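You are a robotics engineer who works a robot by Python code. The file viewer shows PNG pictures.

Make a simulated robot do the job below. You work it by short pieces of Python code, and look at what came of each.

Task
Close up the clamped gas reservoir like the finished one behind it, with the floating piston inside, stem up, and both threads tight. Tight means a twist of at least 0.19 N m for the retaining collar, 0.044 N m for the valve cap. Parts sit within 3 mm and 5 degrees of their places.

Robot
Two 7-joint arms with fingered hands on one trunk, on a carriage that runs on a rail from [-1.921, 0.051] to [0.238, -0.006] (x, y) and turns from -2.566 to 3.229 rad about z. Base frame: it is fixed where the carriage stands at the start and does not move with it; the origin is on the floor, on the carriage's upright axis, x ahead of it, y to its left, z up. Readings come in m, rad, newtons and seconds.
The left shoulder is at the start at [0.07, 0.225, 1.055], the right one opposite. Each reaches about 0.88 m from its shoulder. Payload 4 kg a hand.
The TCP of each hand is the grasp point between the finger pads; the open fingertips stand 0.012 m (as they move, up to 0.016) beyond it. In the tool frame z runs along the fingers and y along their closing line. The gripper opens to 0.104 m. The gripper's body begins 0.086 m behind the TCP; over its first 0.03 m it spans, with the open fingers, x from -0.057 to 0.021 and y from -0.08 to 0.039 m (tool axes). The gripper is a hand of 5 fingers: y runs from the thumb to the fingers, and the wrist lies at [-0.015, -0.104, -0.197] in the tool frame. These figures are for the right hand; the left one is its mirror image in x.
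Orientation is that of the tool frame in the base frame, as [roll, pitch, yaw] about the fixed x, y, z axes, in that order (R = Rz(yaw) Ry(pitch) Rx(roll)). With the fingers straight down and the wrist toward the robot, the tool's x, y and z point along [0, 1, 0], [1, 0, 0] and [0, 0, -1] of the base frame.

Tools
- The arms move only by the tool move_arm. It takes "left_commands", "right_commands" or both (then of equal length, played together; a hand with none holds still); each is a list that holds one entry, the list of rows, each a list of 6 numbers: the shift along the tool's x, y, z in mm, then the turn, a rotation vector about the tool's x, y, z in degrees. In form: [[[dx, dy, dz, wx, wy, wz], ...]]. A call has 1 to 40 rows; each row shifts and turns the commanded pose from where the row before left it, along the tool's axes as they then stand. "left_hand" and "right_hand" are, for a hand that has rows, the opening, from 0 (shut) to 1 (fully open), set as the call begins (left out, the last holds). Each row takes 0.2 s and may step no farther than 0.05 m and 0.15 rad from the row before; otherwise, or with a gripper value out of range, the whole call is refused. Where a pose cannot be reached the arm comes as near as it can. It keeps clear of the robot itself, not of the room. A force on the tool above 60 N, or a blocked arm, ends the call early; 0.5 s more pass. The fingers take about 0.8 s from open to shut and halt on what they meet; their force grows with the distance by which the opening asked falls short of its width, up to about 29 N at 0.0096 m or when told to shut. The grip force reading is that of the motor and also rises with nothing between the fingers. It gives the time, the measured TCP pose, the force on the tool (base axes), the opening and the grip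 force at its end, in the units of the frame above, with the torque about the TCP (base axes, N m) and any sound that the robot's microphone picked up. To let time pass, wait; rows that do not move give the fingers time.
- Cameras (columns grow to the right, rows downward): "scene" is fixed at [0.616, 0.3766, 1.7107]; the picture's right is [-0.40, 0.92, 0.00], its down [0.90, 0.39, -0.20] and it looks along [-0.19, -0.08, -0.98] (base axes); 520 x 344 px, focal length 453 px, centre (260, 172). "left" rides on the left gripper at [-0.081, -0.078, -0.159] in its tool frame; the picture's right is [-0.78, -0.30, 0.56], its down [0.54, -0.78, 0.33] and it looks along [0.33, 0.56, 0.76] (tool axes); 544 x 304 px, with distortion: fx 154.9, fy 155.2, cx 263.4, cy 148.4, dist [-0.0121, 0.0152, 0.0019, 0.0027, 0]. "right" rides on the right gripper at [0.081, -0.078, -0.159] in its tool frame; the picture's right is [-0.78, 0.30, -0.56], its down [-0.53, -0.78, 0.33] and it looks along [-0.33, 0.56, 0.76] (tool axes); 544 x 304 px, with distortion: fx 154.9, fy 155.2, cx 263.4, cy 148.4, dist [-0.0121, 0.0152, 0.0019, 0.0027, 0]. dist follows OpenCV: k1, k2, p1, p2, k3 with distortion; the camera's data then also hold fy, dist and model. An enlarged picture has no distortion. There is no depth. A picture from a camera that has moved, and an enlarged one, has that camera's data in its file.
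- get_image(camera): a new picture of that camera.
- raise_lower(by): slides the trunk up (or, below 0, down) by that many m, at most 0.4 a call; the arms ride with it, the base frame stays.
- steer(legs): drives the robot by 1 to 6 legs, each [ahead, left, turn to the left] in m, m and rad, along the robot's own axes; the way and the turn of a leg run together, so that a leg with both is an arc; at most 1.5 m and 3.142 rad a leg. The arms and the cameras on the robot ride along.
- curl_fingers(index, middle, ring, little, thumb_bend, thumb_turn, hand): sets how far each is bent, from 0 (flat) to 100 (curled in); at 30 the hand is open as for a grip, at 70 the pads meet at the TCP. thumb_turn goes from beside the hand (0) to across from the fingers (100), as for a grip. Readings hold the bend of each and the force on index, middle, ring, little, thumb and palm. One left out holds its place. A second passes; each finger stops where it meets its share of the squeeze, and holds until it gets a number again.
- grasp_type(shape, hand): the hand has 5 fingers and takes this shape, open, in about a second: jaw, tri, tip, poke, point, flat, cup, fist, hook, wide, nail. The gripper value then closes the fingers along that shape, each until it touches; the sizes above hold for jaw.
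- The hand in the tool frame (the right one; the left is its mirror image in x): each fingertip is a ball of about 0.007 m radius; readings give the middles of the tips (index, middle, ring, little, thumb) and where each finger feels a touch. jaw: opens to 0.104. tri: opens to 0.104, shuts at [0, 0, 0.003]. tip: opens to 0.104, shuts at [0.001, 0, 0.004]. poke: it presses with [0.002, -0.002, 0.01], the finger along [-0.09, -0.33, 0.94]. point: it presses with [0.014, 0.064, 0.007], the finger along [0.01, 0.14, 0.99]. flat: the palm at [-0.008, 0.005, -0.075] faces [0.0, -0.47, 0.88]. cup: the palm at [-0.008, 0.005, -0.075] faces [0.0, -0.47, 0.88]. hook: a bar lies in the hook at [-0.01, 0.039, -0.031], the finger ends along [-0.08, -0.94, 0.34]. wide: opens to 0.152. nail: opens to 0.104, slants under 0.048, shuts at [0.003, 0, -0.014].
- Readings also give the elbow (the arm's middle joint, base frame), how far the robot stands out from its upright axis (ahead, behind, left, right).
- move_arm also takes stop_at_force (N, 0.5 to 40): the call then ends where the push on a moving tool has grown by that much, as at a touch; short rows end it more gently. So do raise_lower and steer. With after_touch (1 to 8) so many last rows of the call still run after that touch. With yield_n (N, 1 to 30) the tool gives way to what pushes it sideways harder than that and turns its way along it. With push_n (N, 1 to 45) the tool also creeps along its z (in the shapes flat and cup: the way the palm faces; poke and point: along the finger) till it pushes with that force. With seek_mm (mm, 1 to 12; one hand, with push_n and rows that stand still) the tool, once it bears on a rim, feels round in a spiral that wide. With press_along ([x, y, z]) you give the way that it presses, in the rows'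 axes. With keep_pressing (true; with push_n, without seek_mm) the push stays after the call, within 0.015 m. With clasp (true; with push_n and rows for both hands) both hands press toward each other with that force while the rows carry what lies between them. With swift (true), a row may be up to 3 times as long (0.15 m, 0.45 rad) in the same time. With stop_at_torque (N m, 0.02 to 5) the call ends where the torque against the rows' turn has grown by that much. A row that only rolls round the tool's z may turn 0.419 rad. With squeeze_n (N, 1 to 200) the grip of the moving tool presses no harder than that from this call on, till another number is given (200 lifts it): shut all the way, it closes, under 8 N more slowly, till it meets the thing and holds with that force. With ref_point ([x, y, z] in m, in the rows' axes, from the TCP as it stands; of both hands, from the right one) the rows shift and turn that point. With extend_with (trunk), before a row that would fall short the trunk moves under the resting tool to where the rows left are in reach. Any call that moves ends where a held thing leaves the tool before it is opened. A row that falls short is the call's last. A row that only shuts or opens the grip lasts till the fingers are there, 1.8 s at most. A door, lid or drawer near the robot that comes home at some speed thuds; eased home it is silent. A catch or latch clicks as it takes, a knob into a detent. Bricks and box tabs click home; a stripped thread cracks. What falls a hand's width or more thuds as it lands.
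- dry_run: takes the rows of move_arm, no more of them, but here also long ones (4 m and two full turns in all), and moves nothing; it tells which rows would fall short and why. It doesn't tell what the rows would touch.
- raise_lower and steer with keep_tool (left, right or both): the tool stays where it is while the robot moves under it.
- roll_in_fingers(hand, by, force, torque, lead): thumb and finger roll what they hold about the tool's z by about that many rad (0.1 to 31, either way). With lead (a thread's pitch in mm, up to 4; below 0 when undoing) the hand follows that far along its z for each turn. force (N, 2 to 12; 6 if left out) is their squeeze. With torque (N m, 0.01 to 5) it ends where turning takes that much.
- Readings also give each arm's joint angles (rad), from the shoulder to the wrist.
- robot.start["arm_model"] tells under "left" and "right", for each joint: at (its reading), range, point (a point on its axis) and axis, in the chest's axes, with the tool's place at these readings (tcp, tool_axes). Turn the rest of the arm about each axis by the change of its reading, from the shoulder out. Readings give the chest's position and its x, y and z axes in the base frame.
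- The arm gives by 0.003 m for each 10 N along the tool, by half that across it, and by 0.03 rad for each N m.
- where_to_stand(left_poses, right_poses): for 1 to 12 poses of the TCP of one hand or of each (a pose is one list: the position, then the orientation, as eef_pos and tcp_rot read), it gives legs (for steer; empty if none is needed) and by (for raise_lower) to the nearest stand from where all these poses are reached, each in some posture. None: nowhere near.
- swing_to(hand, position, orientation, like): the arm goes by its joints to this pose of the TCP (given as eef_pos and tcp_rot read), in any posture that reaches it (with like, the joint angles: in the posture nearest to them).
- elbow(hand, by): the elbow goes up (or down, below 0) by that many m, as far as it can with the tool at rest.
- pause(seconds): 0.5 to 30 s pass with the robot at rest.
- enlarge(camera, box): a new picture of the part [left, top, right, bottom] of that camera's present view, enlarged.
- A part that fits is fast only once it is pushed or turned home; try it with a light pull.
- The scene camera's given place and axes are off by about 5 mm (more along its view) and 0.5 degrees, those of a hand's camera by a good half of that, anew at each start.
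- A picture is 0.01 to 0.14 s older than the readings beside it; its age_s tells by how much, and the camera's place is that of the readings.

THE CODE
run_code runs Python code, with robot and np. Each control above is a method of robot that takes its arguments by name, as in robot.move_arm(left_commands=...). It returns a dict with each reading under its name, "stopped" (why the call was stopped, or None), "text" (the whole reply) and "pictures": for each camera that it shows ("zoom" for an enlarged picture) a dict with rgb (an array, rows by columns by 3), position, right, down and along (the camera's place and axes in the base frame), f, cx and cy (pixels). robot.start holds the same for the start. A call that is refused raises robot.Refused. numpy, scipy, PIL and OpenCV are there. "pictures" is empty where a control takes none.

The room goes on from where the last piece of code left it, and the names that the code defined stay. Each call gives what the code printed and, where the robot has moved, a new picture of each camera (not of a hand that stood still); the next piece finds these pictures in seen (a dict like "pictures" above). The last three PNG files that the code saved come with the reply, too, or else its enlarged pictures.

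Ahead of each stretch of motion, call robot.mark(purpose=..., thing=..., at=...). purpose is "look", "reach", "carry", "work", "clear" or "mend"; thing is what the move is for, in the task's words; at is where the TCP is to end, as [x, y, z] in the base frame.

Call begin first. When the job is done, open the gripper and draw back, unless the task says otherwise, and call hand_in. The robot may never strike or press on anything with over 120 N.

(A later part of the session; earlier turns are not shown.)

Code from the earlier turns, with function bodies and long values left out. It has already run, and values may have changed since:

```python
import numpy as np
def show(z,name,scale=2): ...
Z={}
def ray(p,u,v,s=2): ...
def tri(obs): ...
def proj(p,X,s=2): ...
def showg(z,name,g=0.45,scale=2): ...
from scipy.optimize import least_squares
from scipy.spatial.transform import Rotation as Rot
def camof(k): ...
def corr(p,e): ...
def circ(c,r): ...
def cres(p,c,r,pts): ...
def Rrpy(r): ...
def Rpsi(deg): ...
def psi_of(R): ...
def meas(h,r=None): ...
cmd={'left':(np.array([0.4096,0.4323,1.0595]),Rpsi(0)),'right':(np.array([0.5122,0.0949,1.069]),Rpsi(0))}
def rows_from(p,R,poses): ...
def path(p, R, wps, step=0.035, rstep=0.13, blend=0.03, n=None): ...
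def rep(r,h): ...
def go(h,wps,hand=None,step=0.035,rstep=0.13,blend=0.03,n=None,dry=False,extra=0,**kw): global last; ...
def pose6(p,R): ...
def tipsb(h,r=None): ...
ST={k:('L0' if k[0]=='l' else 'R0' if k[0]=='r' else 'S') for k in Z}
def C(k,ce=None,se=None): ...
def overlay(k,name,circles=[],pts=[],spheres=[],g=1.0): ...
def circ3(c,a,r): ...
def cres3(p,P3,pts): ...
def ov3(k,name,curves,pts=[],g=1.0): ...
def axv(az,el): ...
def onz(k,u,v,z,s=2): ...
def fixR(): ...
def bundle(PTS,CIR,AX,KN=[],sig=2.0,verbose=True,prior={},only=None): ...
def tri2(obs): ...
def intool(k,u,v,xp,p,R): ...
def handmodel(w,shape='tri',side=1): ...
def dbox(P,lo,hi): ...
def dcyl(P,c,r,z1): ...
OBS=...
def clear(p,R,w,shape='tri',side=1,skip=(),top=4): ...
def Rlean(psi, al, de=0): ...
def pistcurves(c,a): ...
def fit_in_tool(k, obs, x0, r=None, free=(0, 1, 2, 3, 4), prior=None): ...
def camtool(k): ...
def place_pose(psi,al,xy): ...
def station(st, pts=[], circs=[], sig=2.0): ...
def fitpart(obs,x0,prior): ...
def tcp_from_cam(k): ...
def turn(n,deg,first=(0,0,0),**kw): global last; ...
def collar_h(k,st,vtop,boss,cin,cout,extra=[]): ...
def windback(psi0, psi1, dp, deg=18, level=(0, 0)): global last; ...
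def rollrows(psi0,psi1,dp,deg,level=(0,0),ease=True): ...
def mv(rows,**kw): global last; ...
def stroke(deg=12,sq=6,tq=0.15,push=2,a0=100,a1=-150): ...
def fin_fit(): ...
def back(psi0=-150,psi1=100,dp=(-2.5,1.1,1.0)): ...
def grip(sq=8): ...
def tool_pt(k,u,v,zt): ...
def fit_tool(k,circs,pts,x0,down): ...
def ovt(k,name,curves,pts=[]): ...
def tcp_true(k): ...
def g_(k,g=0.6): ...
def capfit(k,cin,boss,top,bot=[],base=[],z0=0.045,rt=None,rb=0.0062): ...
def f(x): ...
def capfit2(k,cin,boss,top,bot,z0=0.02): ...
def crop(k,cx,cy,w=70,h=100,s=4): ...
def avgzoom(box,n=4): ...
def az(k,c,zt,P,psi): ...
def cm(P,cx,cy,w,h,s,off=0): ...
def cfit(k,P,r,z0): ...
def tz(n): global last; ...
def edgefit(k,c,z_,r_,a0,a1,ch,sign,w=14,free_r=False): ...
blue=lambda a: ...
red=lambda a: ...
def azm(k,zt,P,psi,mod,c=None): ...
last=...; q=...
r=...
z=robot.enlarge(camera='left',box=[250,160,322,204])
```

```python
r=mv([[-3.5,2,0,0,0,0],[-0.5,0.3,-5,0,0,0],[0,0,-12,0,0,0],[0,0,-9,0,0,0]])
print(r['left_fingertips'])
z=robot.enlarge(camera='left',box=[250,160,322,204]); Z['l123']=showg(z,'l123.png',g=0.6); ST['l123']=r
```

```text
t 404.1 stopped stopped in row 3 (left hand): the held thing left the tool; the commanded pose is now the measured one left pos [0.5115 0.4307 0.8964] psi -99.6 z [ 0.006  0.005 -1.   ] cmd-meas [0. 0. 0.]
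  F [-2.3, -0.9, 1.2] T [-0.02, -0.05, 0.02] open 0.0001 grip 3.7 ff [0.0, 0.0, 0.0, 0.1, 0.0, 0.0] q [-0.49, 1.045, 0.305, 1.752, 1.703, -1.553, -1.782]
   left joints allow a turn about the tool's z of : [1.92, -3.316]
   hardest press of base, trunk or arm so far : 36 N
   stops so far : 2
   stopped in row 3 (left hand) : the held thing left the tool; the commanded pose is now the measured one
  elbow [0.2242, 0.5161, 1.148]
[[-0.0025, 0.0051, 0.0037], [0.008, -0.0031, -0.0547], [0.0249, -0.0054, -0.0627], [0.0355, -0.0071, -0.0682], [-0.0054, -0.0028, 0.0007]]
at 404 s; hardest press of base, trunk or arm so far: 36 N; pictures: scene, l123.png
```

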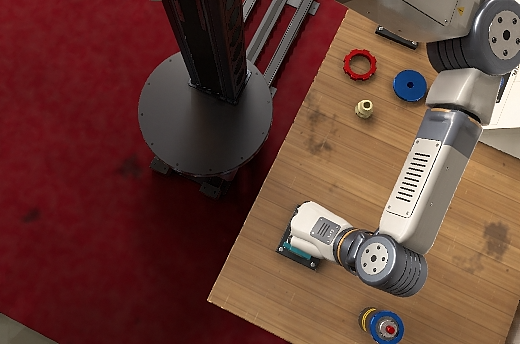

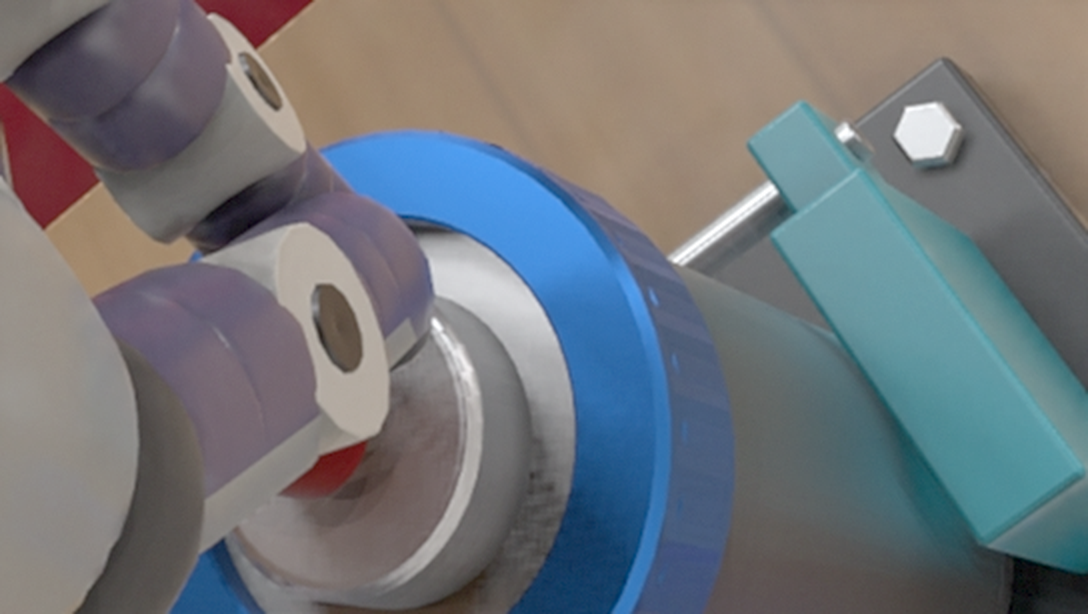

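```python
r=mv([[-3,1,-2,0,0,0],[0,0,-9,0,0,0],[0,0,-11,0,0,0]],squeeze_n=4)
print(r['left_fingertips'])
if r['left_eef_pos'][2]>0.912:
    r=mv([[4,-2,-2,0,0,0],[4,-2,-1,0,0,0],[2,-1.5,0,0,0,0]],left_hand=0.3)
z=robot.enlarge(camera='left',box=[262,170,310,200]); Z['l124']=showg(z,'l124.png',g=0.6); ST['l124']=r
```

```text
t 405.1 stopped None left pos [0.5074 0.4309 0.9182] psi -99.6 z [ 0.006  0.005 -1.   ] cmd-meas [0. 0. 0.]
  F [-0.3, -0.1, -0.2] T [0.03, -0.02, 0.0] open 0.0001 grip 4.4 ff [0.1, 0.0, 0.1, 0.0, 0.0, 0.0] q [-0.536, 1.056, 0.386, 1.798, 1.728, -1.585, -1.747]
   left joints allow a turn about the tool's z of : [1.92, -4.014]
   hardest press of base, trunk or arm so far : 36 N
   stops so far : 2
  elbow [0.2207, 0.5176, 1.1554]
[[-0.0025, 0.0051, 0.0037], [0.008, -0.0031, -0.0547], [0.0249, -0.0054, -0.0627], [0.0355, -0.0071, -0.0682], [-0.0049, -0.0034, 0.0015]]
t 406.2 stopped None left pos [0.5185 0.4345 0.921 ] psi -99.6 z [ 0.006  0.003 -1.   ] cmd-meas [0. 0. 0.]
  F [0.2, -0.2, 0.3] T [-0.01, -0.03, -0.02] open 0.0326 grip 0.1 ff [0.0, 0.1, 0.0, 0.1, 0.0, 0.0] q [-0.487, 1.075, 0.351, 1.768, 1.74, -1.588, -1.749]
   left joints allow a turn about the tool's z of : [1.92, -4.014]
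   hardest press of base, trunk or arm so far : 36 N
   stops so far : 2
  elbow [0.2312, 0.5214, 1.1557]
at 406 s; hardest press of base, trunk or arm so far: 36 N; pictures: scene, left, l124.png
```

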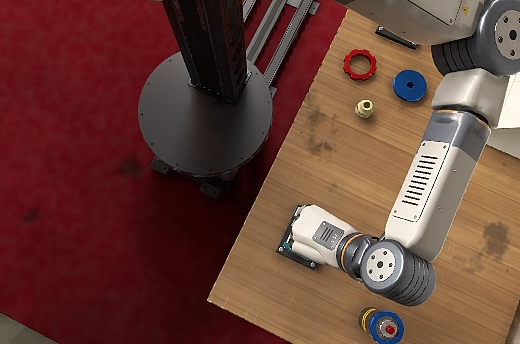

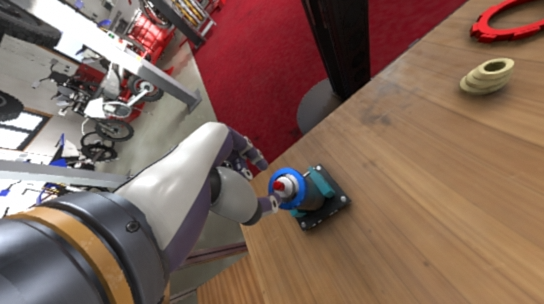

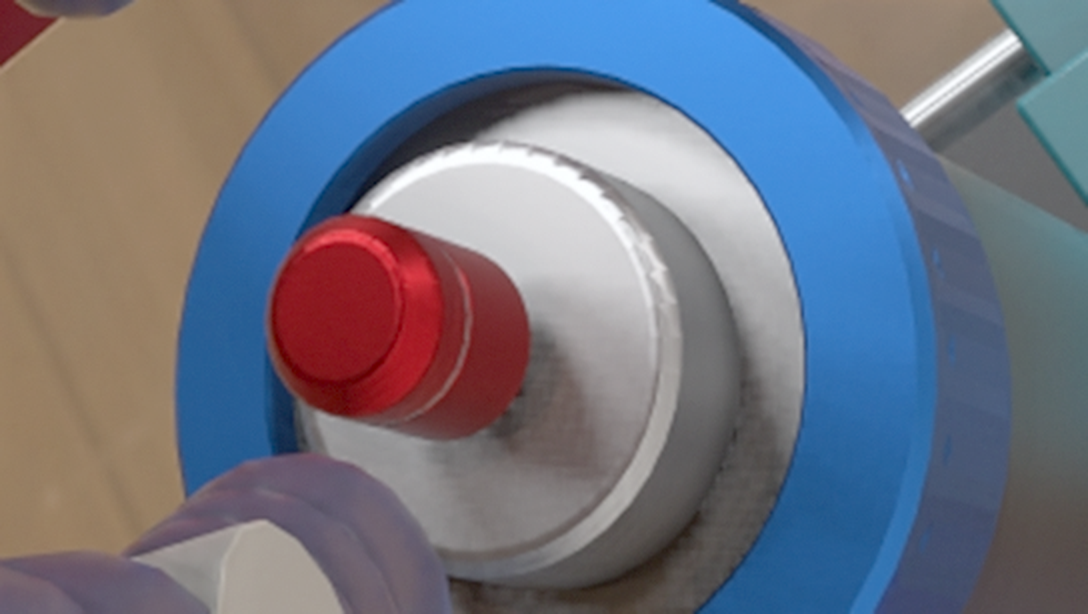

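```python
print(list(OBS.keys()))
AM=robot.start['arm_model']['left'];q_at=np.array(AM['at']);RNG=np.array(AM['range']);PT=np.array(AM['point']);AX=np.array(AM['axis'])
def fk(q,chest):
    R=np.eye(3);t=np.zeros(3);pts=[]
    for i in range(7):
        pts.append(R@PT[i]+t+chest)
        Ri=Rot.from_rotvec(AX[i]/np.linalg.norm(AX[i])*(q[i]-q_at[i])).as_matrix();ti=PT[i]-Ri@PT[i]
        t=R@ti+t;R=R@Ri
    return R@np.array(AM['tcp'])+t+chest,R@np.array(AM['tool_axes']).T,np.array(pts)
chest=np.array(last['chest position']);q0=np.array(last['left_joint angles'])
p,R,pts=fk(q0,chest);print(p.round(4),meas('left')[0],pts[3].round(3),last['left_elbow'])
def track(q,poses):
    for p1,R1 in poses:
        qs=q.copy()
        def f(x):
            p,R,_=fk(x,chest);return np.concatenate([(p-p1)*100,Rot.from_matrix(R1.T@R).as_rotvec()*30,(x-qs)*0.05])
        q=least_squares(f,np.clip(q,RNG[:,0]+.031,RNG[:,1]-.031),bounds=(RNG[:,0]+.03,RNG[:,1]-.03)).x
    p,R,pts=fk(q,chest);return q,np.linalg.norm(p-p1),pts
def Rtilt(psi,b): return Rpsi(psi)@Rot.from_rotvec([0,np.radians(b),0]).as_matrix()
for psi in (-100,-60,-20,20):
    for b in (60,-60):
        poses=[(np.array([0.52,0.436,0.892]),Rtilt(-100+(psi+100)*s,b*s)) for s in np.linspace(0.1,1,10)]
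        q,e,pts=track(q0,poses);R1=poses[-1][1]
        print(psi,b,'z',R1[:,2].round(2),'x',R1[:,0].round(2),'err',round(e,4),'q',q.round(2),'elbow',pts[3].round(3),'wrist',pts[5].round(3))
```

```text
['table', 'plate', 'jawE', 'jawW', 'blk', 'tube', 'fin', 'red', 'knob', 'box']
[0.5195 0.4348 0.9207] [0.5185 0.4345 0.921 ] [0.232 0.521 1.155] [0.2312, 0.5214, 1.1557]
-100 60 z [ 0.85 -0.15 -0.5 ] x [ 0.49 -0.09  0.87] err 0.0 q [-0.64  0.46  0.75  1.69  1.9  -1.44 -2.87] elbow [0.121 0.381 1.053] wrist [0.377 0.567 1.004]
-100 -60 z [-0.85  0.15 -0.5 ] x [ 0.49 -0.09 -0.87] err 0.0 q [ 0.91  0.95 -1.56  0.93  2.09 -1.98 -1.46] elbow [0.459 0.482 1.17 ] wrist [0.714 0.508 0.978]
-60 60 z [ 0.75  0.43 -0.5 ] x [0.43 0.25 0.87] err 0.0 q [-0.75  0.07  0.74  2.05  1.6  -0.84 -2.51] elbow [0.07  0.257 1.043] wrist [0.326 0.445 1.004]
-60 -60 z [-0.75 -0.43 -0.5 ] x [ 0.43  0.25 -0.87] err 0.0 q [ 0.26  0.95 -0.38  0.9   1.97 -1.98 -1.04] elbow [0.358 0.491 1.11 ] wrist [0.622 0.616 0.978]
-20 60 z [ 0.3   0.81 -0.5 ] x [0.17 0.47 0.87] err 0.0 q [-0.59 -0.36  0.63  2.24  0.52 -0.45 -1.71] elbow [0.124 0.109 1.024] wrist [0.366 0.318 1.004]
-20 -60 z [-0.3  -0.81 -0.5 ] x [ 0.17  0.47 -0.87] err 0.0 q [-0.37  0.88  0.29  1.21  2.15 -1.54 -0.71] elbow [0.229 0.485 1.098] wrist [0.483 0.639 0.978]
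20 60 z [-0.3   0.81 -0.5 ] x [-0.17  0.47  0.87] err 0.0 q [-0.36 -0.37  0.35  2.13 -1.12 -0.86 -0.19] elbow [0.192 0.101 0.996] wrist [0.478 0.247 1.004]
20 -60 z [ 0.3  -0.81 -0.5 ] x [-0.17  0.47 -0.87] err 0.0 q [-0.72  0.51  0.67  1.63  2.04 -1.01 -0.38] elbow [0.108 0.394 1.072] wrist [0.361 0.568 0.978]
at 406 s; hardest press of base, trunk or arm so far: 36 N; pictures: none, as the robot has not moved
```

```python
a=tool_pt('l109',207,282,0.0208-0.003)[:2];b=tool_pt('l124',336,312,0.0248-0.003)[:2]
c=np.array([1.85,1.5])+(b-a)*1e3;print('cap in tool',c.round(2))
s=c-np.array([-0.7,-0.7]);dz=(last['left_eef_pos'][2]-0.8955)*1e3
robot.mark(purpose='mend',thing='end cap',at=[0.519,0.4355,0.887])
rows=[[s[0]*.4,s[1]*.4,0.15*dz,0,0,0],[s[0]*.4,s[1]*.4,0.35*dz,0,0,0],[s[0]*.2,s[1]*.2,0.32*dz,0,0,0],[0,0,0.18*dz,0,0,0]]
r=mv([[float(v) for v in w] for w in rows],left_hand=0.2)
z=robot.enlarge(camera='left',box=[258,168,294,190]); Z['l125']=showg(z,'l125.png',g=0.6); ST['l125']=r
```

```text
cap in tool [ 0.57 -0.18]
t 407.6 stopped None left pos [0.5194 0.4339 0.895 ] psi -99.6 z [ 0.006  0.005 -1.   ] cmd-meas [0. 0. 0.]
  F [0.1, 1.4, -0.3] T [0.02, 0.0, -0.05] open 0.0213 grip 0.0 ff [0.0, 0.1, 0.0, 0.0, 0.5, 0.0] q [-0.445, 1.054, 0.267, 1.721, 1.707, -1.555, -1.787]
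   left_touch : [None, None, None, None, [0.0005, -0.0096, 0.0018]]
   left joints allow a turn about the tool's z of : [1.92, -3.491]
   hardest press of base, trunk or arm so far : 36 N
   stops so far : 2
  elbow [0.2339, 0.5189, 1.1469]
at 408 s; hardest press of base, trunk or arm so far: 36 N; pictures: scene, left, l125.png
```

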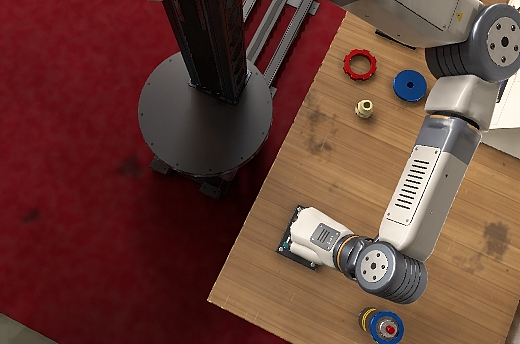

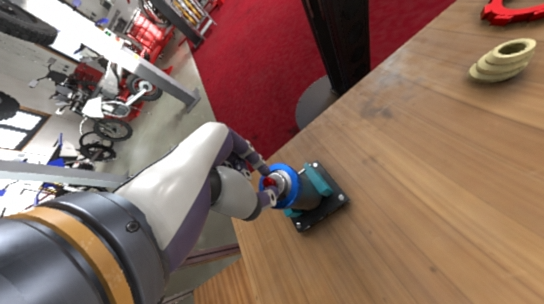

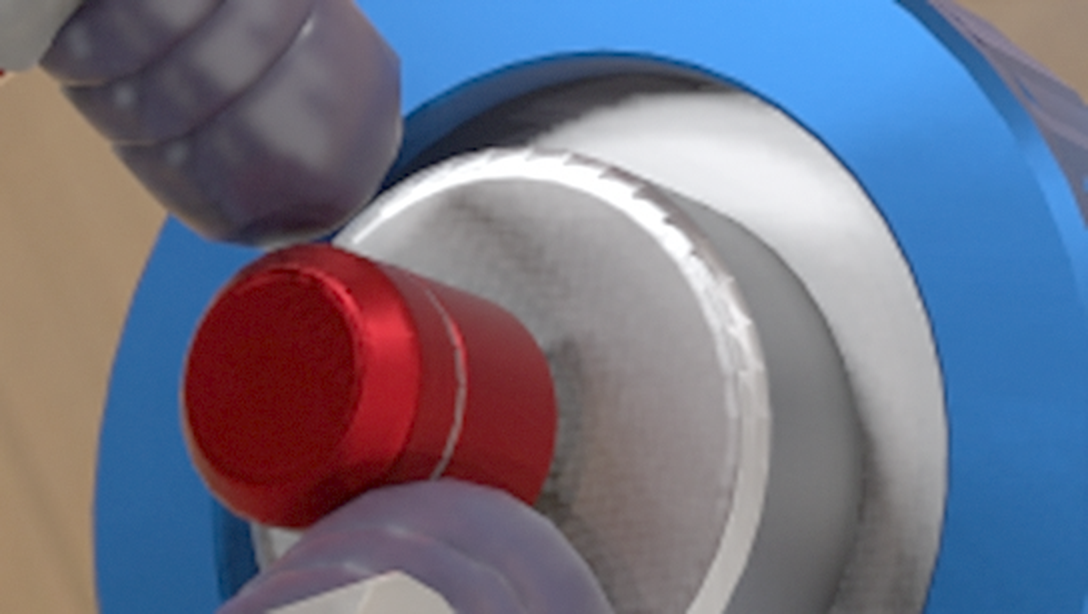

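```python
r=mv([[0.8,-1.5,2,0,0,0],[0,0,3,0,0,0],[0,0,2,0,0,0],[0,0,1.5,0,0,0],[0,0,1.5,0,0,0],[0]*6],left_hand=0.0,squeeze_n=3,stop_at_force=9)
print(r['left_fingertips'])
```

```text
t 409.0 stopped None left pos [0.5207 0.4344 0.8896] psi -99.7 z [ 0.006  0.002 -1.   ] cmd-meas [0. 0. 0.]
  F [-2.2, -2.7, 8.2] T [-0.17, 0.03, -0.01] open 0.0137 grip 3.1 ff [8.9, 0.1, 0.0, 0.0, 1.8, 0.0] q [-0.422, 1.049, 0.241, 1.698, 1.702, -1.552, -1.801]
   left_touch : [[-0.0017, 0.0122, 0.0112], None, None, None, [0.0002, -0.0093, 0.0014]]
   left joints allow a turn about the tool's z of : [1.745, -3.316]
   heard : snap
   hardest press of base, trunk or arm so far : 36 N
   stops so far : 2
  elbow [0.2399, 0.5169, 1.1427]
[[-0.001, 0.0114, 0.004], [0.0079, -0.004, -0.0514], [0.0248, -0.0064, -0.0606], [0.0358, -0.007, -0.0656], [-0.0001, -0.0151, 0.0019]]
at 409 s; hardest press of base, trunk or arm so far: 36 N; pictures: scene, left
```

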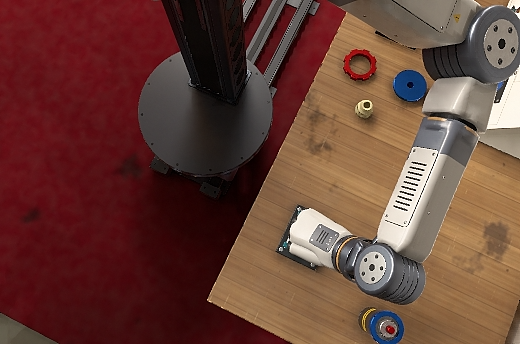

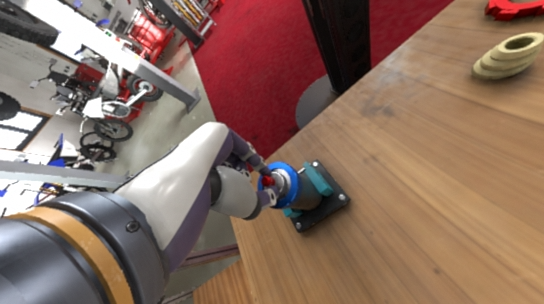

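```python
capax=np.array([0.5195,0.436]);cpt=np.array([-0.0003,-0.00065,0.0026])
Rn=Rtilt(-70,55);pn=np.array([*capax,0.8905])-Rn@cpt
Rc=meas('left',ST['l125'])[1]
cmd['left']=(np.array([0.5204,0.4353,0.885]),Rc)
wps=[(np.array([0.5204,0.4353,0.900]),Rc),(pn+[0,0,0.012],Rtilt(-80,38)),(pn+[0,0,0.005],Rn)]
for p_,R_ in wps: print(clear(p_,R_,0.04,'tip'))
q,e,pts=track(np.array(last['left_joint angles']),[(pn,Rtilt(-100+30*s,55*s)) for s in np.linspace(.1,1,10)]);print(q.round(2),pts[3].round(3))
go('left',wps,step=0.012,rstep=0.11,blend=0.005,dry=True)
```

```text
[(12.0, 'tube', 'finger'), (92.8, 'jawE', 'thumb'), (93.3, 'jawW', 'finger'), (99.3, 'blk', 'finger')]
[(16.0, 'tube', 'thumb'), (97.2, 'jawE', 'finger'), (99.6, 'jawW', 'thumb'), (104.6, 'blk', 'finger')]
[(12.0, 'tube', 'thumb'), (90.7, 'jawE', 'finger'), (93.3, 'jawW', 'thumb'), (98.9, 'blk', 'finger')]
[-0.75  0.21  0.77  2.    1.65 -1.01 -2.48] [0.075 0.301 1.05 ]
every row is in reach
left fingertips at the last pose, as now bent (base frame): [[0.525, 0.425, 0.895], [0.482, 0.425, 0.934], [0.484, 0.429, 0.953], [0.485, 0.43, 0.965], [0.515, 0.45, 0.897]]
at 409 s; hardest press of base, trunk or arm so far: 36 N; pictures: scene
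```

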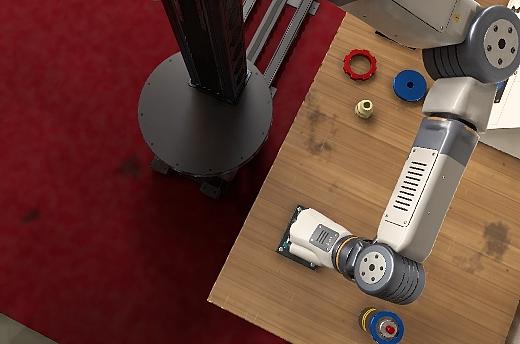

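```python
robot.mark(purpose='reach',thing='valve cap',at=[round(float(v),4) for v in wps[-1][0]])
r=go('left',wps,hand=0.36,step=0.012,rstep=0.11,blend=0.005);print(r['left_elbow'],r['left_tcp_rot'],r['left_fingertips'])
print(np.degrees(Rot.from_matrix(Rn.T@meas('left')[1]).as_rotvec()).round(2))
z=robot.enlarge(camera='left',box=[240,155,312,199]); Z['l126']=showg(z,'l126.png',g=0.6); ST['l126']=r
z=robot.enlarge(camera='left',box=[254,168,290,190]); Z['l127']=showg(z,'l127.png',g=0.6); ST['l127']=r
```

```text
t 412.1 stopped None left pos [0.519  0.435  0.8977] psi -69.9 z [ 0.771  0.284 -0.57 ] cmd-meas [-1.1 -0.3 -0.5]
  F [0.0, 0.0, -0.3] T [0.02, -0.04, 0.0] open 0.039 grip 0.0 ff [0.0, 0.0, 0.1, 0.1, 0.0, 0.0] q [-0.75, 0.206, 0.771, 2.021, 1.642, -1.004, -2.459]
   left joints allow a turn about the tool's z of : [3.491, -1.047]
   hardest press of base, trunk or arm so far : 36 N
   stops so far : 2
[0.0722, 0.3033, 1.0527] [-3.133, -0.964, 0.343] [[0.0002, 0.0253, 0.0042], [0.0097, -0.0052, -0.0469], [0.0236, -0.0072, -0.0552], [0.0358, -0.0081, -0.0614], [-0.0006, -0.0274, 0.0029]]
[0.21 0.23 0.2 ]
at 412 s; hardest press of base, trunk or arm so far: 36 N; pictures: scene, left, l126.png, l127.png
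```

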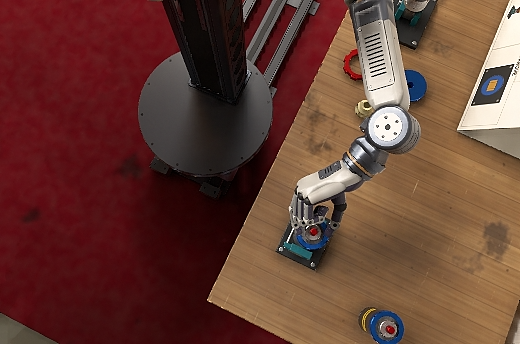

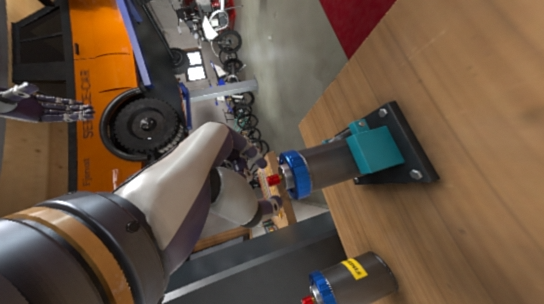

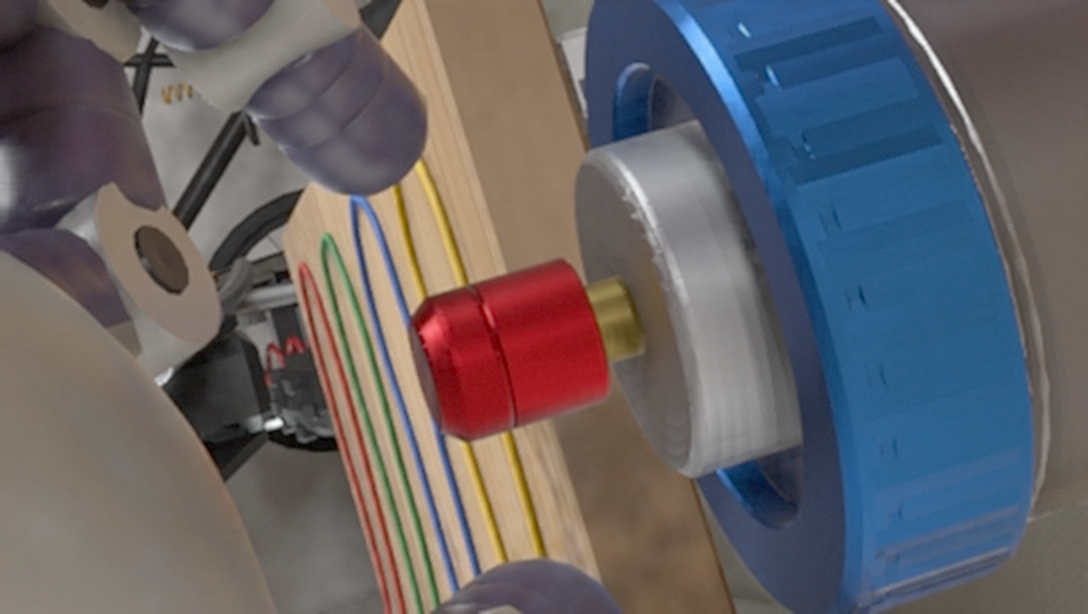

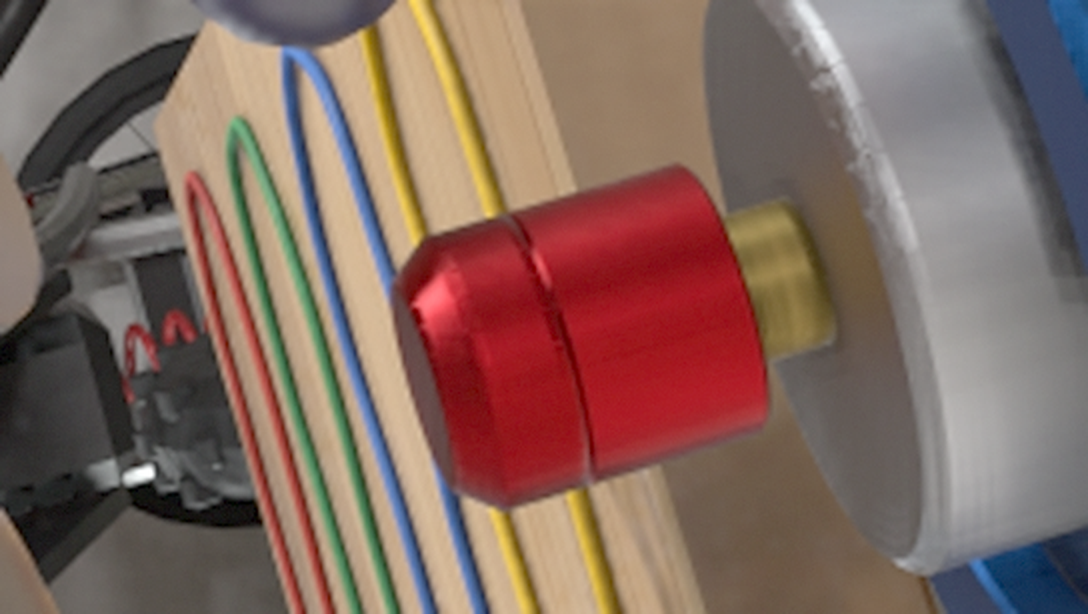

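```python
z=robot.enlarge(camera='left',box=[292,278,338,304]); Z['l128']=showg(z,'l128.png',g=0.6); ST['l128']=r
z=robot.enlarge(camera='scene',box=[283,208,349,252]); Z['s128']=showg(z,'s128.png',g=0.6); ST['s128']=r
```

```text
at 412 s; hardest press of base, trunk or arm so far: 36 N; pictures: l128.png, s128.png
```

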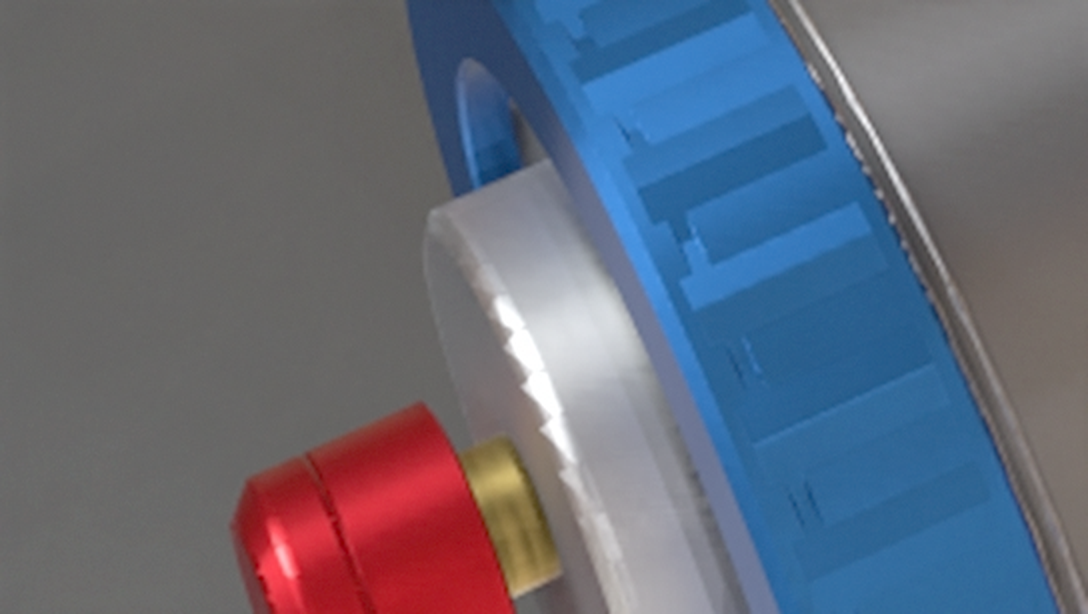

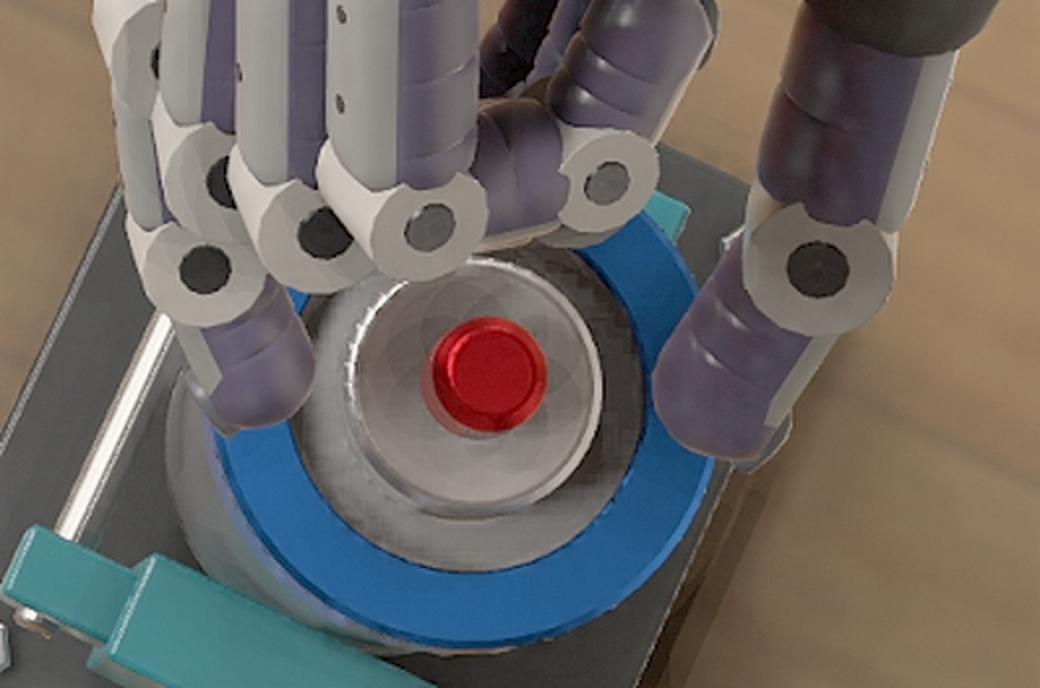

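```python
Rm=meas('left')[1];fw=np.array([Rm[0,2],Rm[1,2],0]);fw/=np.linalg.norm(fw)
d=Rm.T@(np.array([0,0,-4.8])-0.75*fw-0.85*Rm[:,1])
robot.mark(purpose='reach',thing='valve cap',at=[0.518,0.4355,0.893])
r=mv([[*map(float,d*0.6),0,0,0],[*map(float,d*0.4),0,0,0],[0]*6],left_hand=0.21)
print(r['left_fingertips'])
z=robot.enlarge(camera='left',box=[254,168,290,190]); Z['l129']=showg(z,'l129.png',g=0.6); ST['l129']=r
z=robot.enlarge(camera='scene',box=[283,208,349,252]); Z['s129']=showg(z,'s129.png',g=0.6); ST['s129']=r
```

```text
t 413.2 stopped None left pos [0.5174 0.4343 0.8919] psi -69.9 z [ 0.768  0.284 -0.573] cmd-meas [0. 0. 0.]
  F [0.5, -0.3, -0.7] T [-0.01, -0.01, 0.01] open 0.0219 grip 0.1 ff [0.0, 0.0, 0.0, 0.0, 0.1, 0.0] q [-0.747, 0.201, 0.766, 2.009, 1.644, -1.004, -2.475]
   left joints allow a turn about the tool's z of : [3.491, -1.047]
   hardest press of base, trunk or arm so far : 36 N
   stops so far : 2
  elbow [0.0703, 0.3015, 1.0489]
[[0.0001, 0.015, 0.0045], [0.0087, -0.0036, -0.0482], [0.025, -0.0067, -0.0566], [0.0354, -0.0087, -0.0628], [-0.0003, -0.0185, 0.0029]]
at 413 s; hardest press of base, trunk or arm so far: 36 N; pictures: scene, left, l129.png, s129.png
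```

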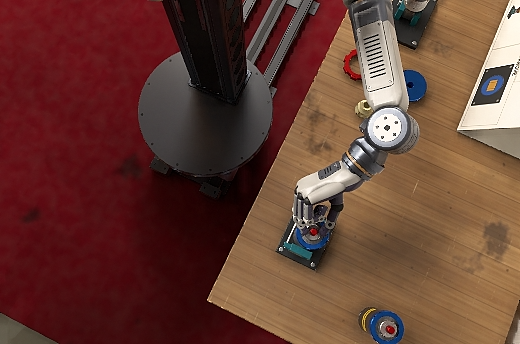

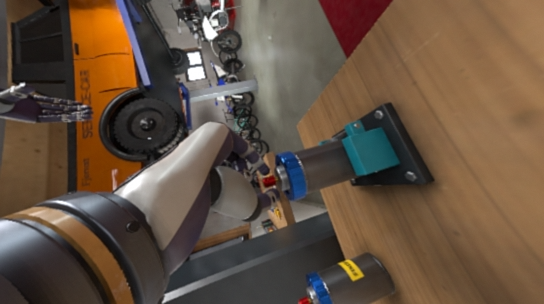

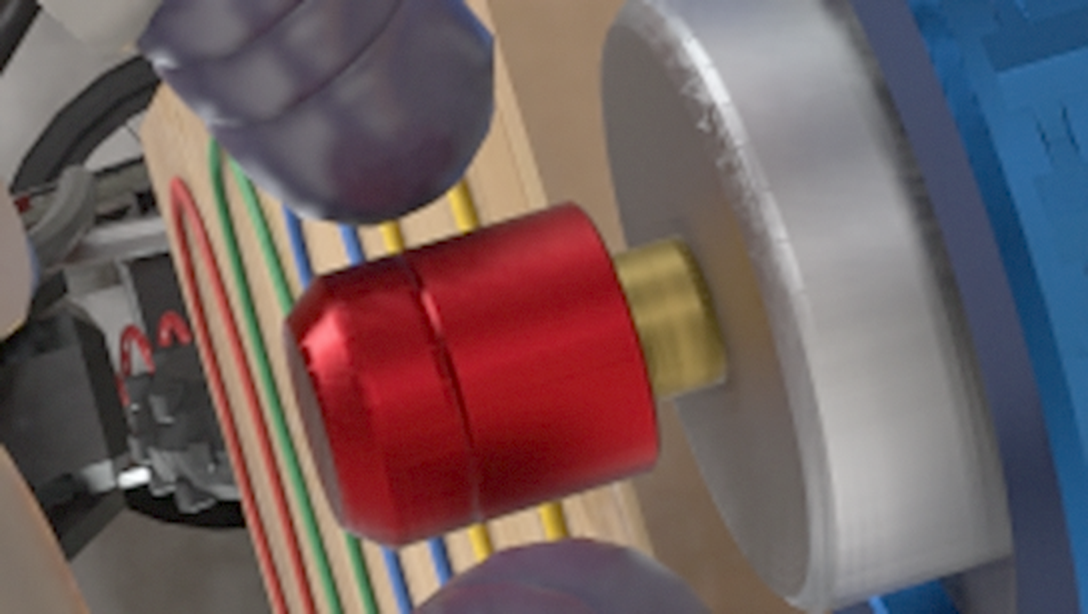

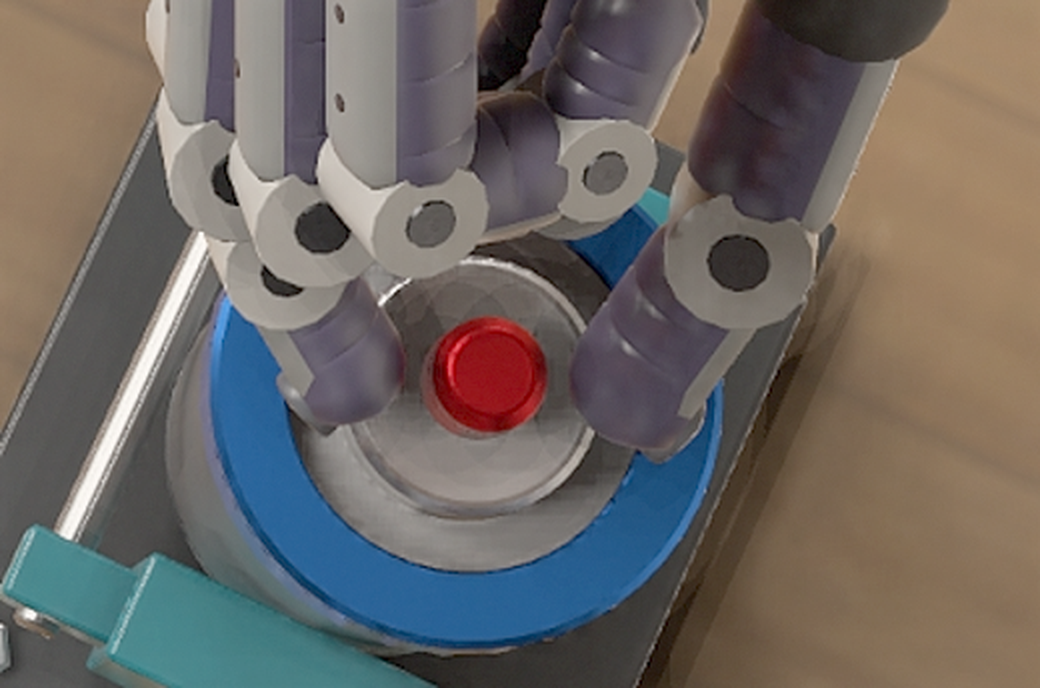

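```python
robot.mark(purpose='work',thing='valve cap',at=[0.5174,0.4347,0.8919])
r=mv([[0,-0.5,0,0,0,0]]+[[0]*6]*5,left_hand=0.0,squeeze_n=21)
print(r['left_fingertips'])
z=robot.enlarge(camera='left',box=[254,168,290,190]); Z['l130']=showg(z,'l130.png',g=0.6); ST['l130']=r
z=robot.enlarge(camera='scene',box=[283,208,349,252]); Z['s130']=showg(z,'s130.png',g=0.6); ST['s130']=r
```

```text
t 415.4 stopped None left pos [0.5176 0.4336 0.892 ] psi -69.9 z [ 0.768  0.284 -0.573] cmd-meas [0. 0. 0.]
  F [-1.1, 0.0, 0.5] T [0.0, 0.03, 0.03] open 0.008 grip 21.0 ff [20.1, 0.0, 0.0, 0.1, 19.5, 0.0] q [-0.749, 0.201, 0.766, 2.009, 1.644, -1.004, -2.477]
   left_mean force : [-1.17, -0.72, 0.01]
   left_touch : [[-0.0006, 0.006, 0.0044], None, None, None, [-0.0002, -0.0071, 0.0038]]
   right_mean force : [0.23, -0.08, -0.02]
   left joints allow a turn about the tool's z of : [3.491, -1.047]
   hardest press of base, trunk or arm so far : 36 N
   stops so far : 2
  elbow [0.0745, 0.3014, 1.0506]
[[-0.0008, 0.0089, 0.0025], [0.0087, -0.0037, -0.0583], [0.0254, -0.0054, -0.065], [0.0363, -0.0056, -0.0697], [-0.0014, -0.0122, 0.0034]]
at 415 s; hardest press of base, trunk or arm so far: 36 N; pictures: scene, left, l130.png, s130.png
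```

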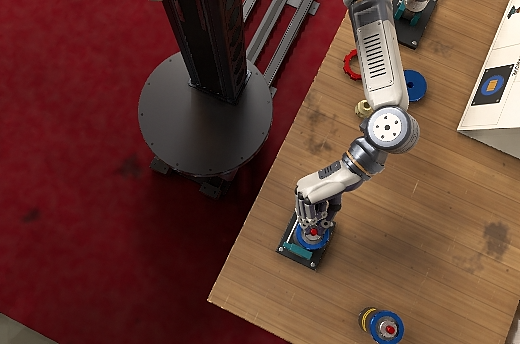

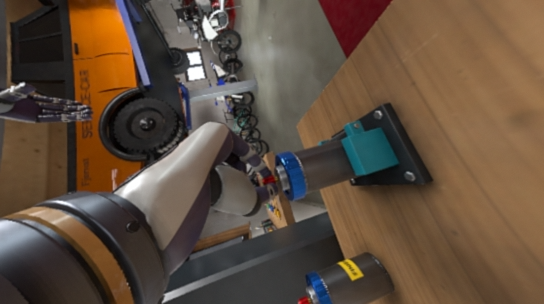

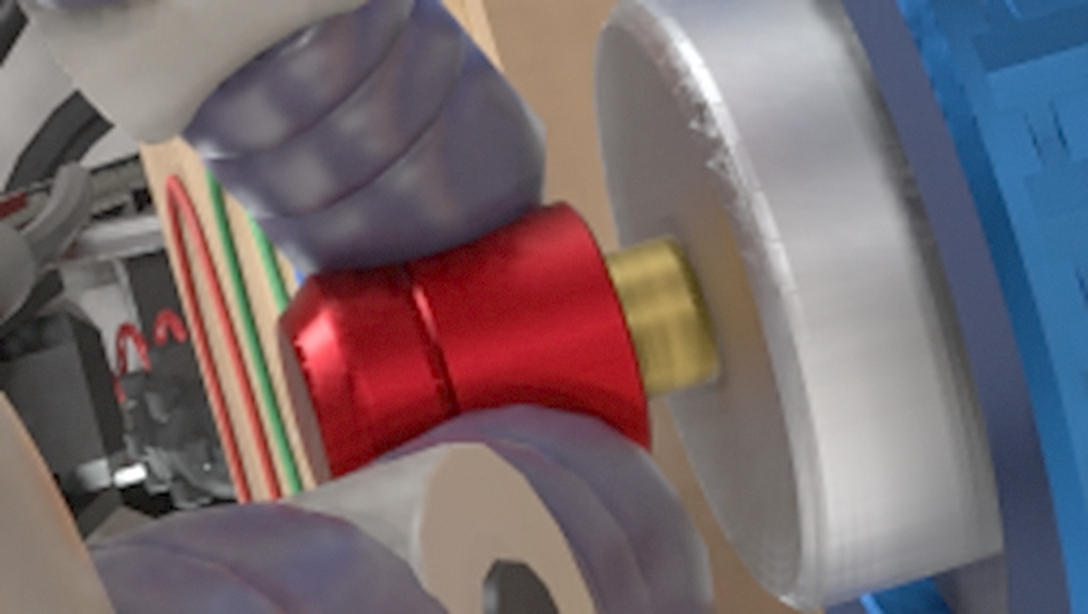

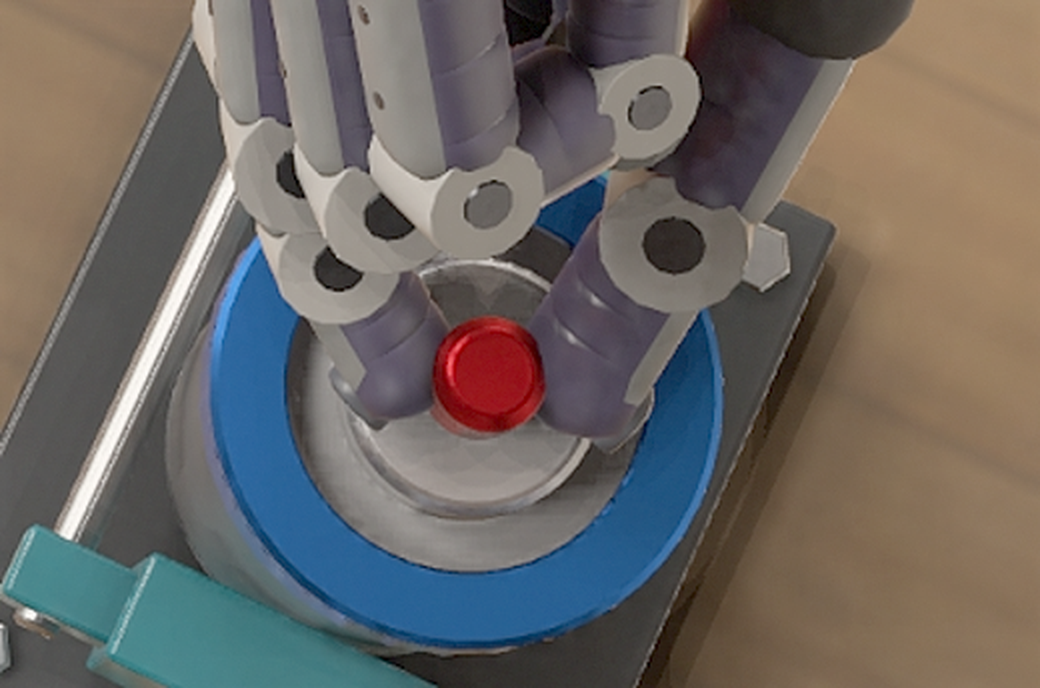

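```python
Rm=meas('left')[1];axd=Rm.T@np.array([0,0,-1.]);fwt=Rm.T@fw
def swing(deg,n,adv,tq):
    row=[*map(float,fwt*adv/n),*map(float,axd*deg/n)]
    kw=dict(stop_at_torque=tq,ref_point=[-0.0004,-0.0006,0.004])
    try: return mv([row]*n,stop_at_force=4,**kw)
    except robot.Refused as e:
        print('refused',e);return mv([row]*n,**kw)
r=swing(6,10,0.6,0.058);print(r['left_fingertips'])
T1=tz(10)
z=robot.enlarge(camera='scene',box=[283,208,349,252]); Z['s131']=showg(z,'s131.png',g=0.6); ST['s131']=r
z=robot.enlarge(camera='left',box=[254,168,290,190]); Z['l131']=showg(z,'l131.png',g=0.6); ST['l131']=r
```

```text
t 417.7 stopped None left pos [0.5171 0.4358 0.8914] psi -75.8 z [ 0.794  0.201 -0.574] cmd-meas [0. 0. 0.]
  F [-0.3, -2.9, -0.7] T [-0.05, -0.02, 0.05] open 0.008 grip 21.1 ff [22.1, 0.0, 0.0, 0.0, 19.2, 0.1] q [-0.737, 0.262, 0.773, 1.951, 1.712, -1.089, -2.545]
   left_touch : [[-0.0013, 0.0066, 0.0035], None, None, None, [-0.0001, -0.0076, 0.0029]]
   left joints allow a turn about the tool's z of : [3.491, -1.222]
   hardest press of base, trunk or arm so far : 36 N
   stops so far : 2
  elbow [0.0802, 0.32, 1.0524]
[[-0.0009, 0.0098, 0.0046], [0.0089, -0.0022, -0.0591], [0.0253, -0.004, -0.0659], [0.0362, -0.0049, -0.0699], [-0.0012, -0.0104, 0.0033]]
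Tz [ 0.01  0.    0.06  0.02 -0.01  0.01  0.01  0.01  0.02 -0.01] mean [-0.011 -0.006  0.012] se 0.006 F [-0.75 -2.87 -0.04]
  right Tz [-0.05, 0.01, -0.01, -0.01, 0.0, 0.04, -0.02, -0.02, 0.01, 0.01]
   [[-0.0009, 0.0098, 0.0046], [0.0089, -0.0022, -0.0591], [0.0253, -0.004, -0.0659], [0.0362, -0.0049, -0.0699], [-0.0012, -0.0104, 0.0033]] [22.0, 0.0, 0.0, 0.1, 19.1, 0.0] [[-0.001, 0.0058, 0.0039], None, None, None, [0.0004, -0.0071, 0.0035]]
at 423 s; hardest press of base, trunk or arm so far: 36 N; pictures: scene, left, s131.png, l131.png
```

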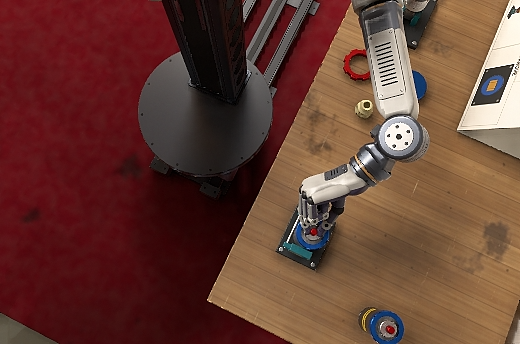

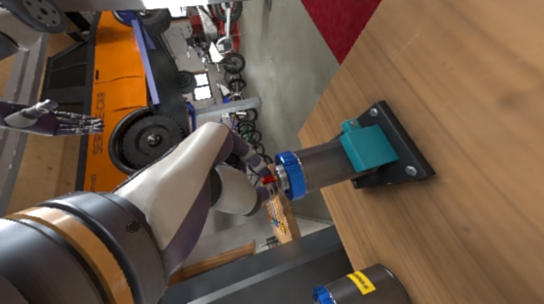

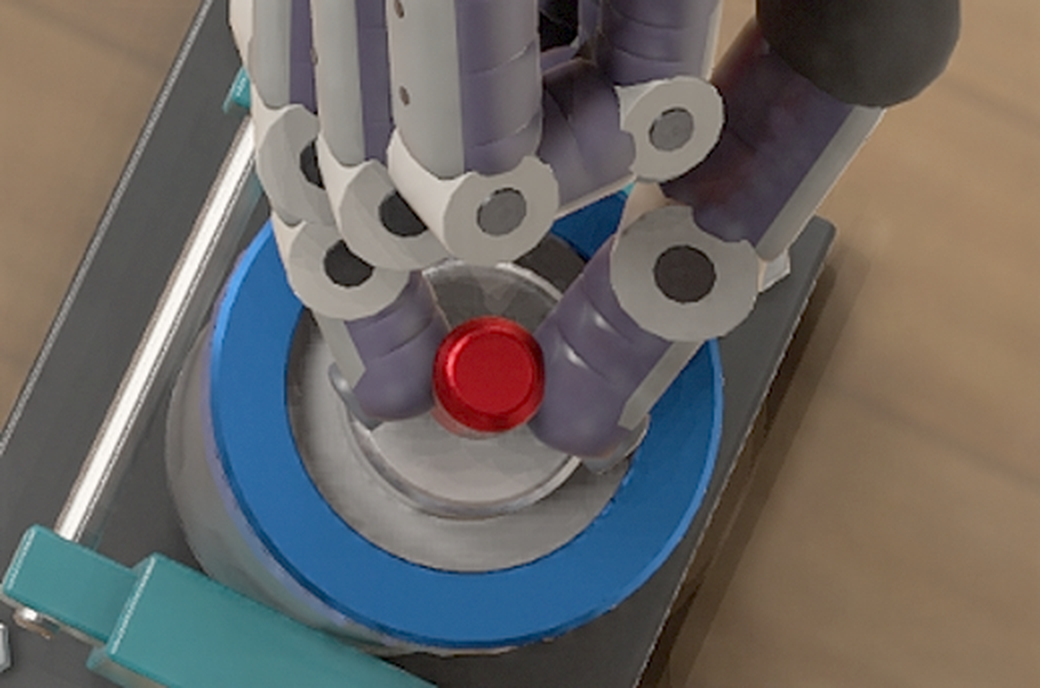

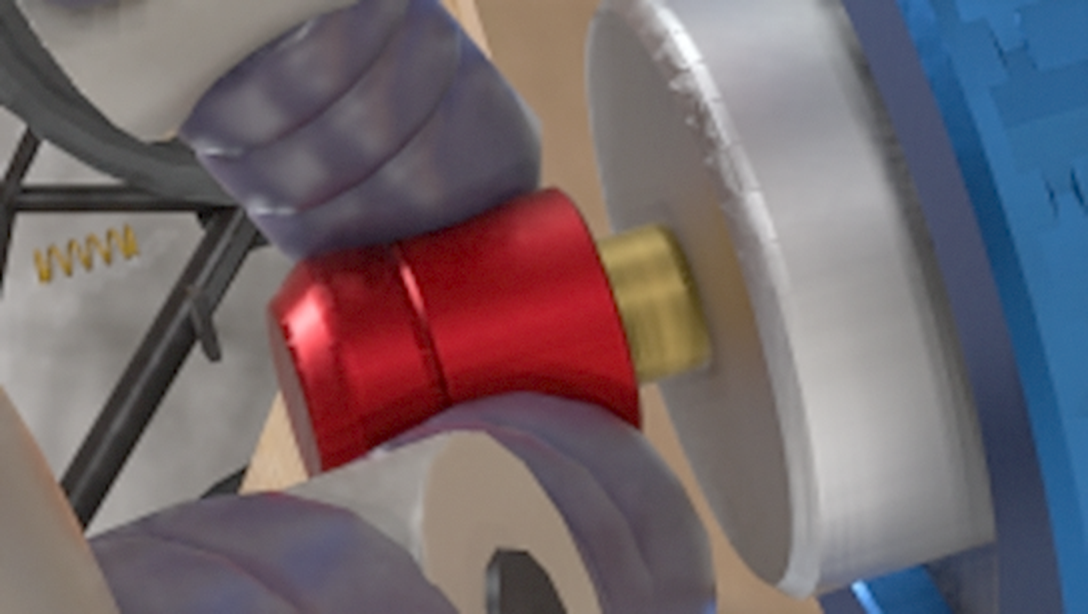

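```python
def swing(deg,n,adv,tq,dy=0):
    row=[*map(float,fwt*adv/n+np.array([0,dy/n,0])),*map(float,axd*deg/n)]
    return mv([row]*n,stop_at_force=4,stop_at_torque=tq,ref_point=[-0.0004,-0.0006,0.004])
def couple(T):
    p,R=meas('left');F=np.array(last['left_mean force']);t_=last['left_touch'];c=R@((np.array(t_[0])+np.array(t_[4]))/2)
    f_=np.array([R[0,2],R[1,2],0]);f_/=np.linalg.norm(f_)
    print('couple',(T[:,2].mean()-np.cross(c,F)[2]).round(3),'F fw %.1f y %.1f up %.1f'%(F@f_,F@R[:,1],F[2]))
r=swing(8,12,-0.8,0.04,dy=1.0);print(r['left_fingertips'])
T1=tz(10);couple(T1)
z=robot.enlarge(camera='scene',box=[283,208,349,252]); Z['s132']=showg(z,'s132.png',g=0.6); ST['s132']=r
z=robot.enlarge(camera='left',box=[254,168,290,190]); Z['l132']=showg(z,'l132.png',g=0.6); ST['l132']=r
```

```text
t 426.5 stopped None left pos [0.5152 0.4344 0.8933] psi -84.0 z [ 0.81   0.086 -0.58 ] cmd-meas [0. 0. 0.]
  F [-0.1, 2.2, -1.0] T [-0.05, 0.04, 0.02] open 0.01 grip 9.2 ff [7.2, 0.0, 0.0, 0.0, 8.9, 0.1] q [-0.728, 0.339, 0.775, 1.89, 1.78, -1.203, -2.616]
   left_touch : [[0.0002, 0.0055, 0.004], None, None, None, [0.0003, -0.0074, 0.0038]]
   left joints allow a turn about the tool's z of : [3.491, -1.571]
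   hardest press of base, trunk or arm so far : 36 N
   stops so far : 2
  elbow [0.0869, 0.3438, 1.056]
[[-0.0013, 0.0094, 0.003], [0.0089, -0.0022, -0.0591], [0.0253, -0.004, -0.0659], [0.0368, -0.0047, -0.0711], [-0.0002, -0.0121, 0.0024]]
heard pop
Tz [ 0.09  0.05 -0.04  0.    0.02 -0.02  0.01  0.    0.03  0.02] mean [0.011 0.055 0.016] se 0.011 F [-7.72  0.92 -1.98]
  right Tz [0.02, 0.01, -0.02, 0.02, -0.01, 0.03, 0.02, 0.01, 0.02, -0.02]
   [[-0.0027, 0.0055, 0.0015], [0.009, -0.0042, -0.0515], [0.0245, -0.0063, -0.0587], [0.0354, -0.0073, -0.0655], [-0.0017, -0.0063, 0.0022]] [6.1, 0.0, 0.0, 0.0, 6.5, 0.1] [[0.0015, 0.0038, 0.0078], None, None, None, [-0.0003, -0.0045, 0.0059]]
couple 0.003 F fw -9.8 y -1.5 up -2.9
at 432 s; hardest press of base, trunk or arm so far: 36 N; pictures: scene, left, s132.png, l132.png
```

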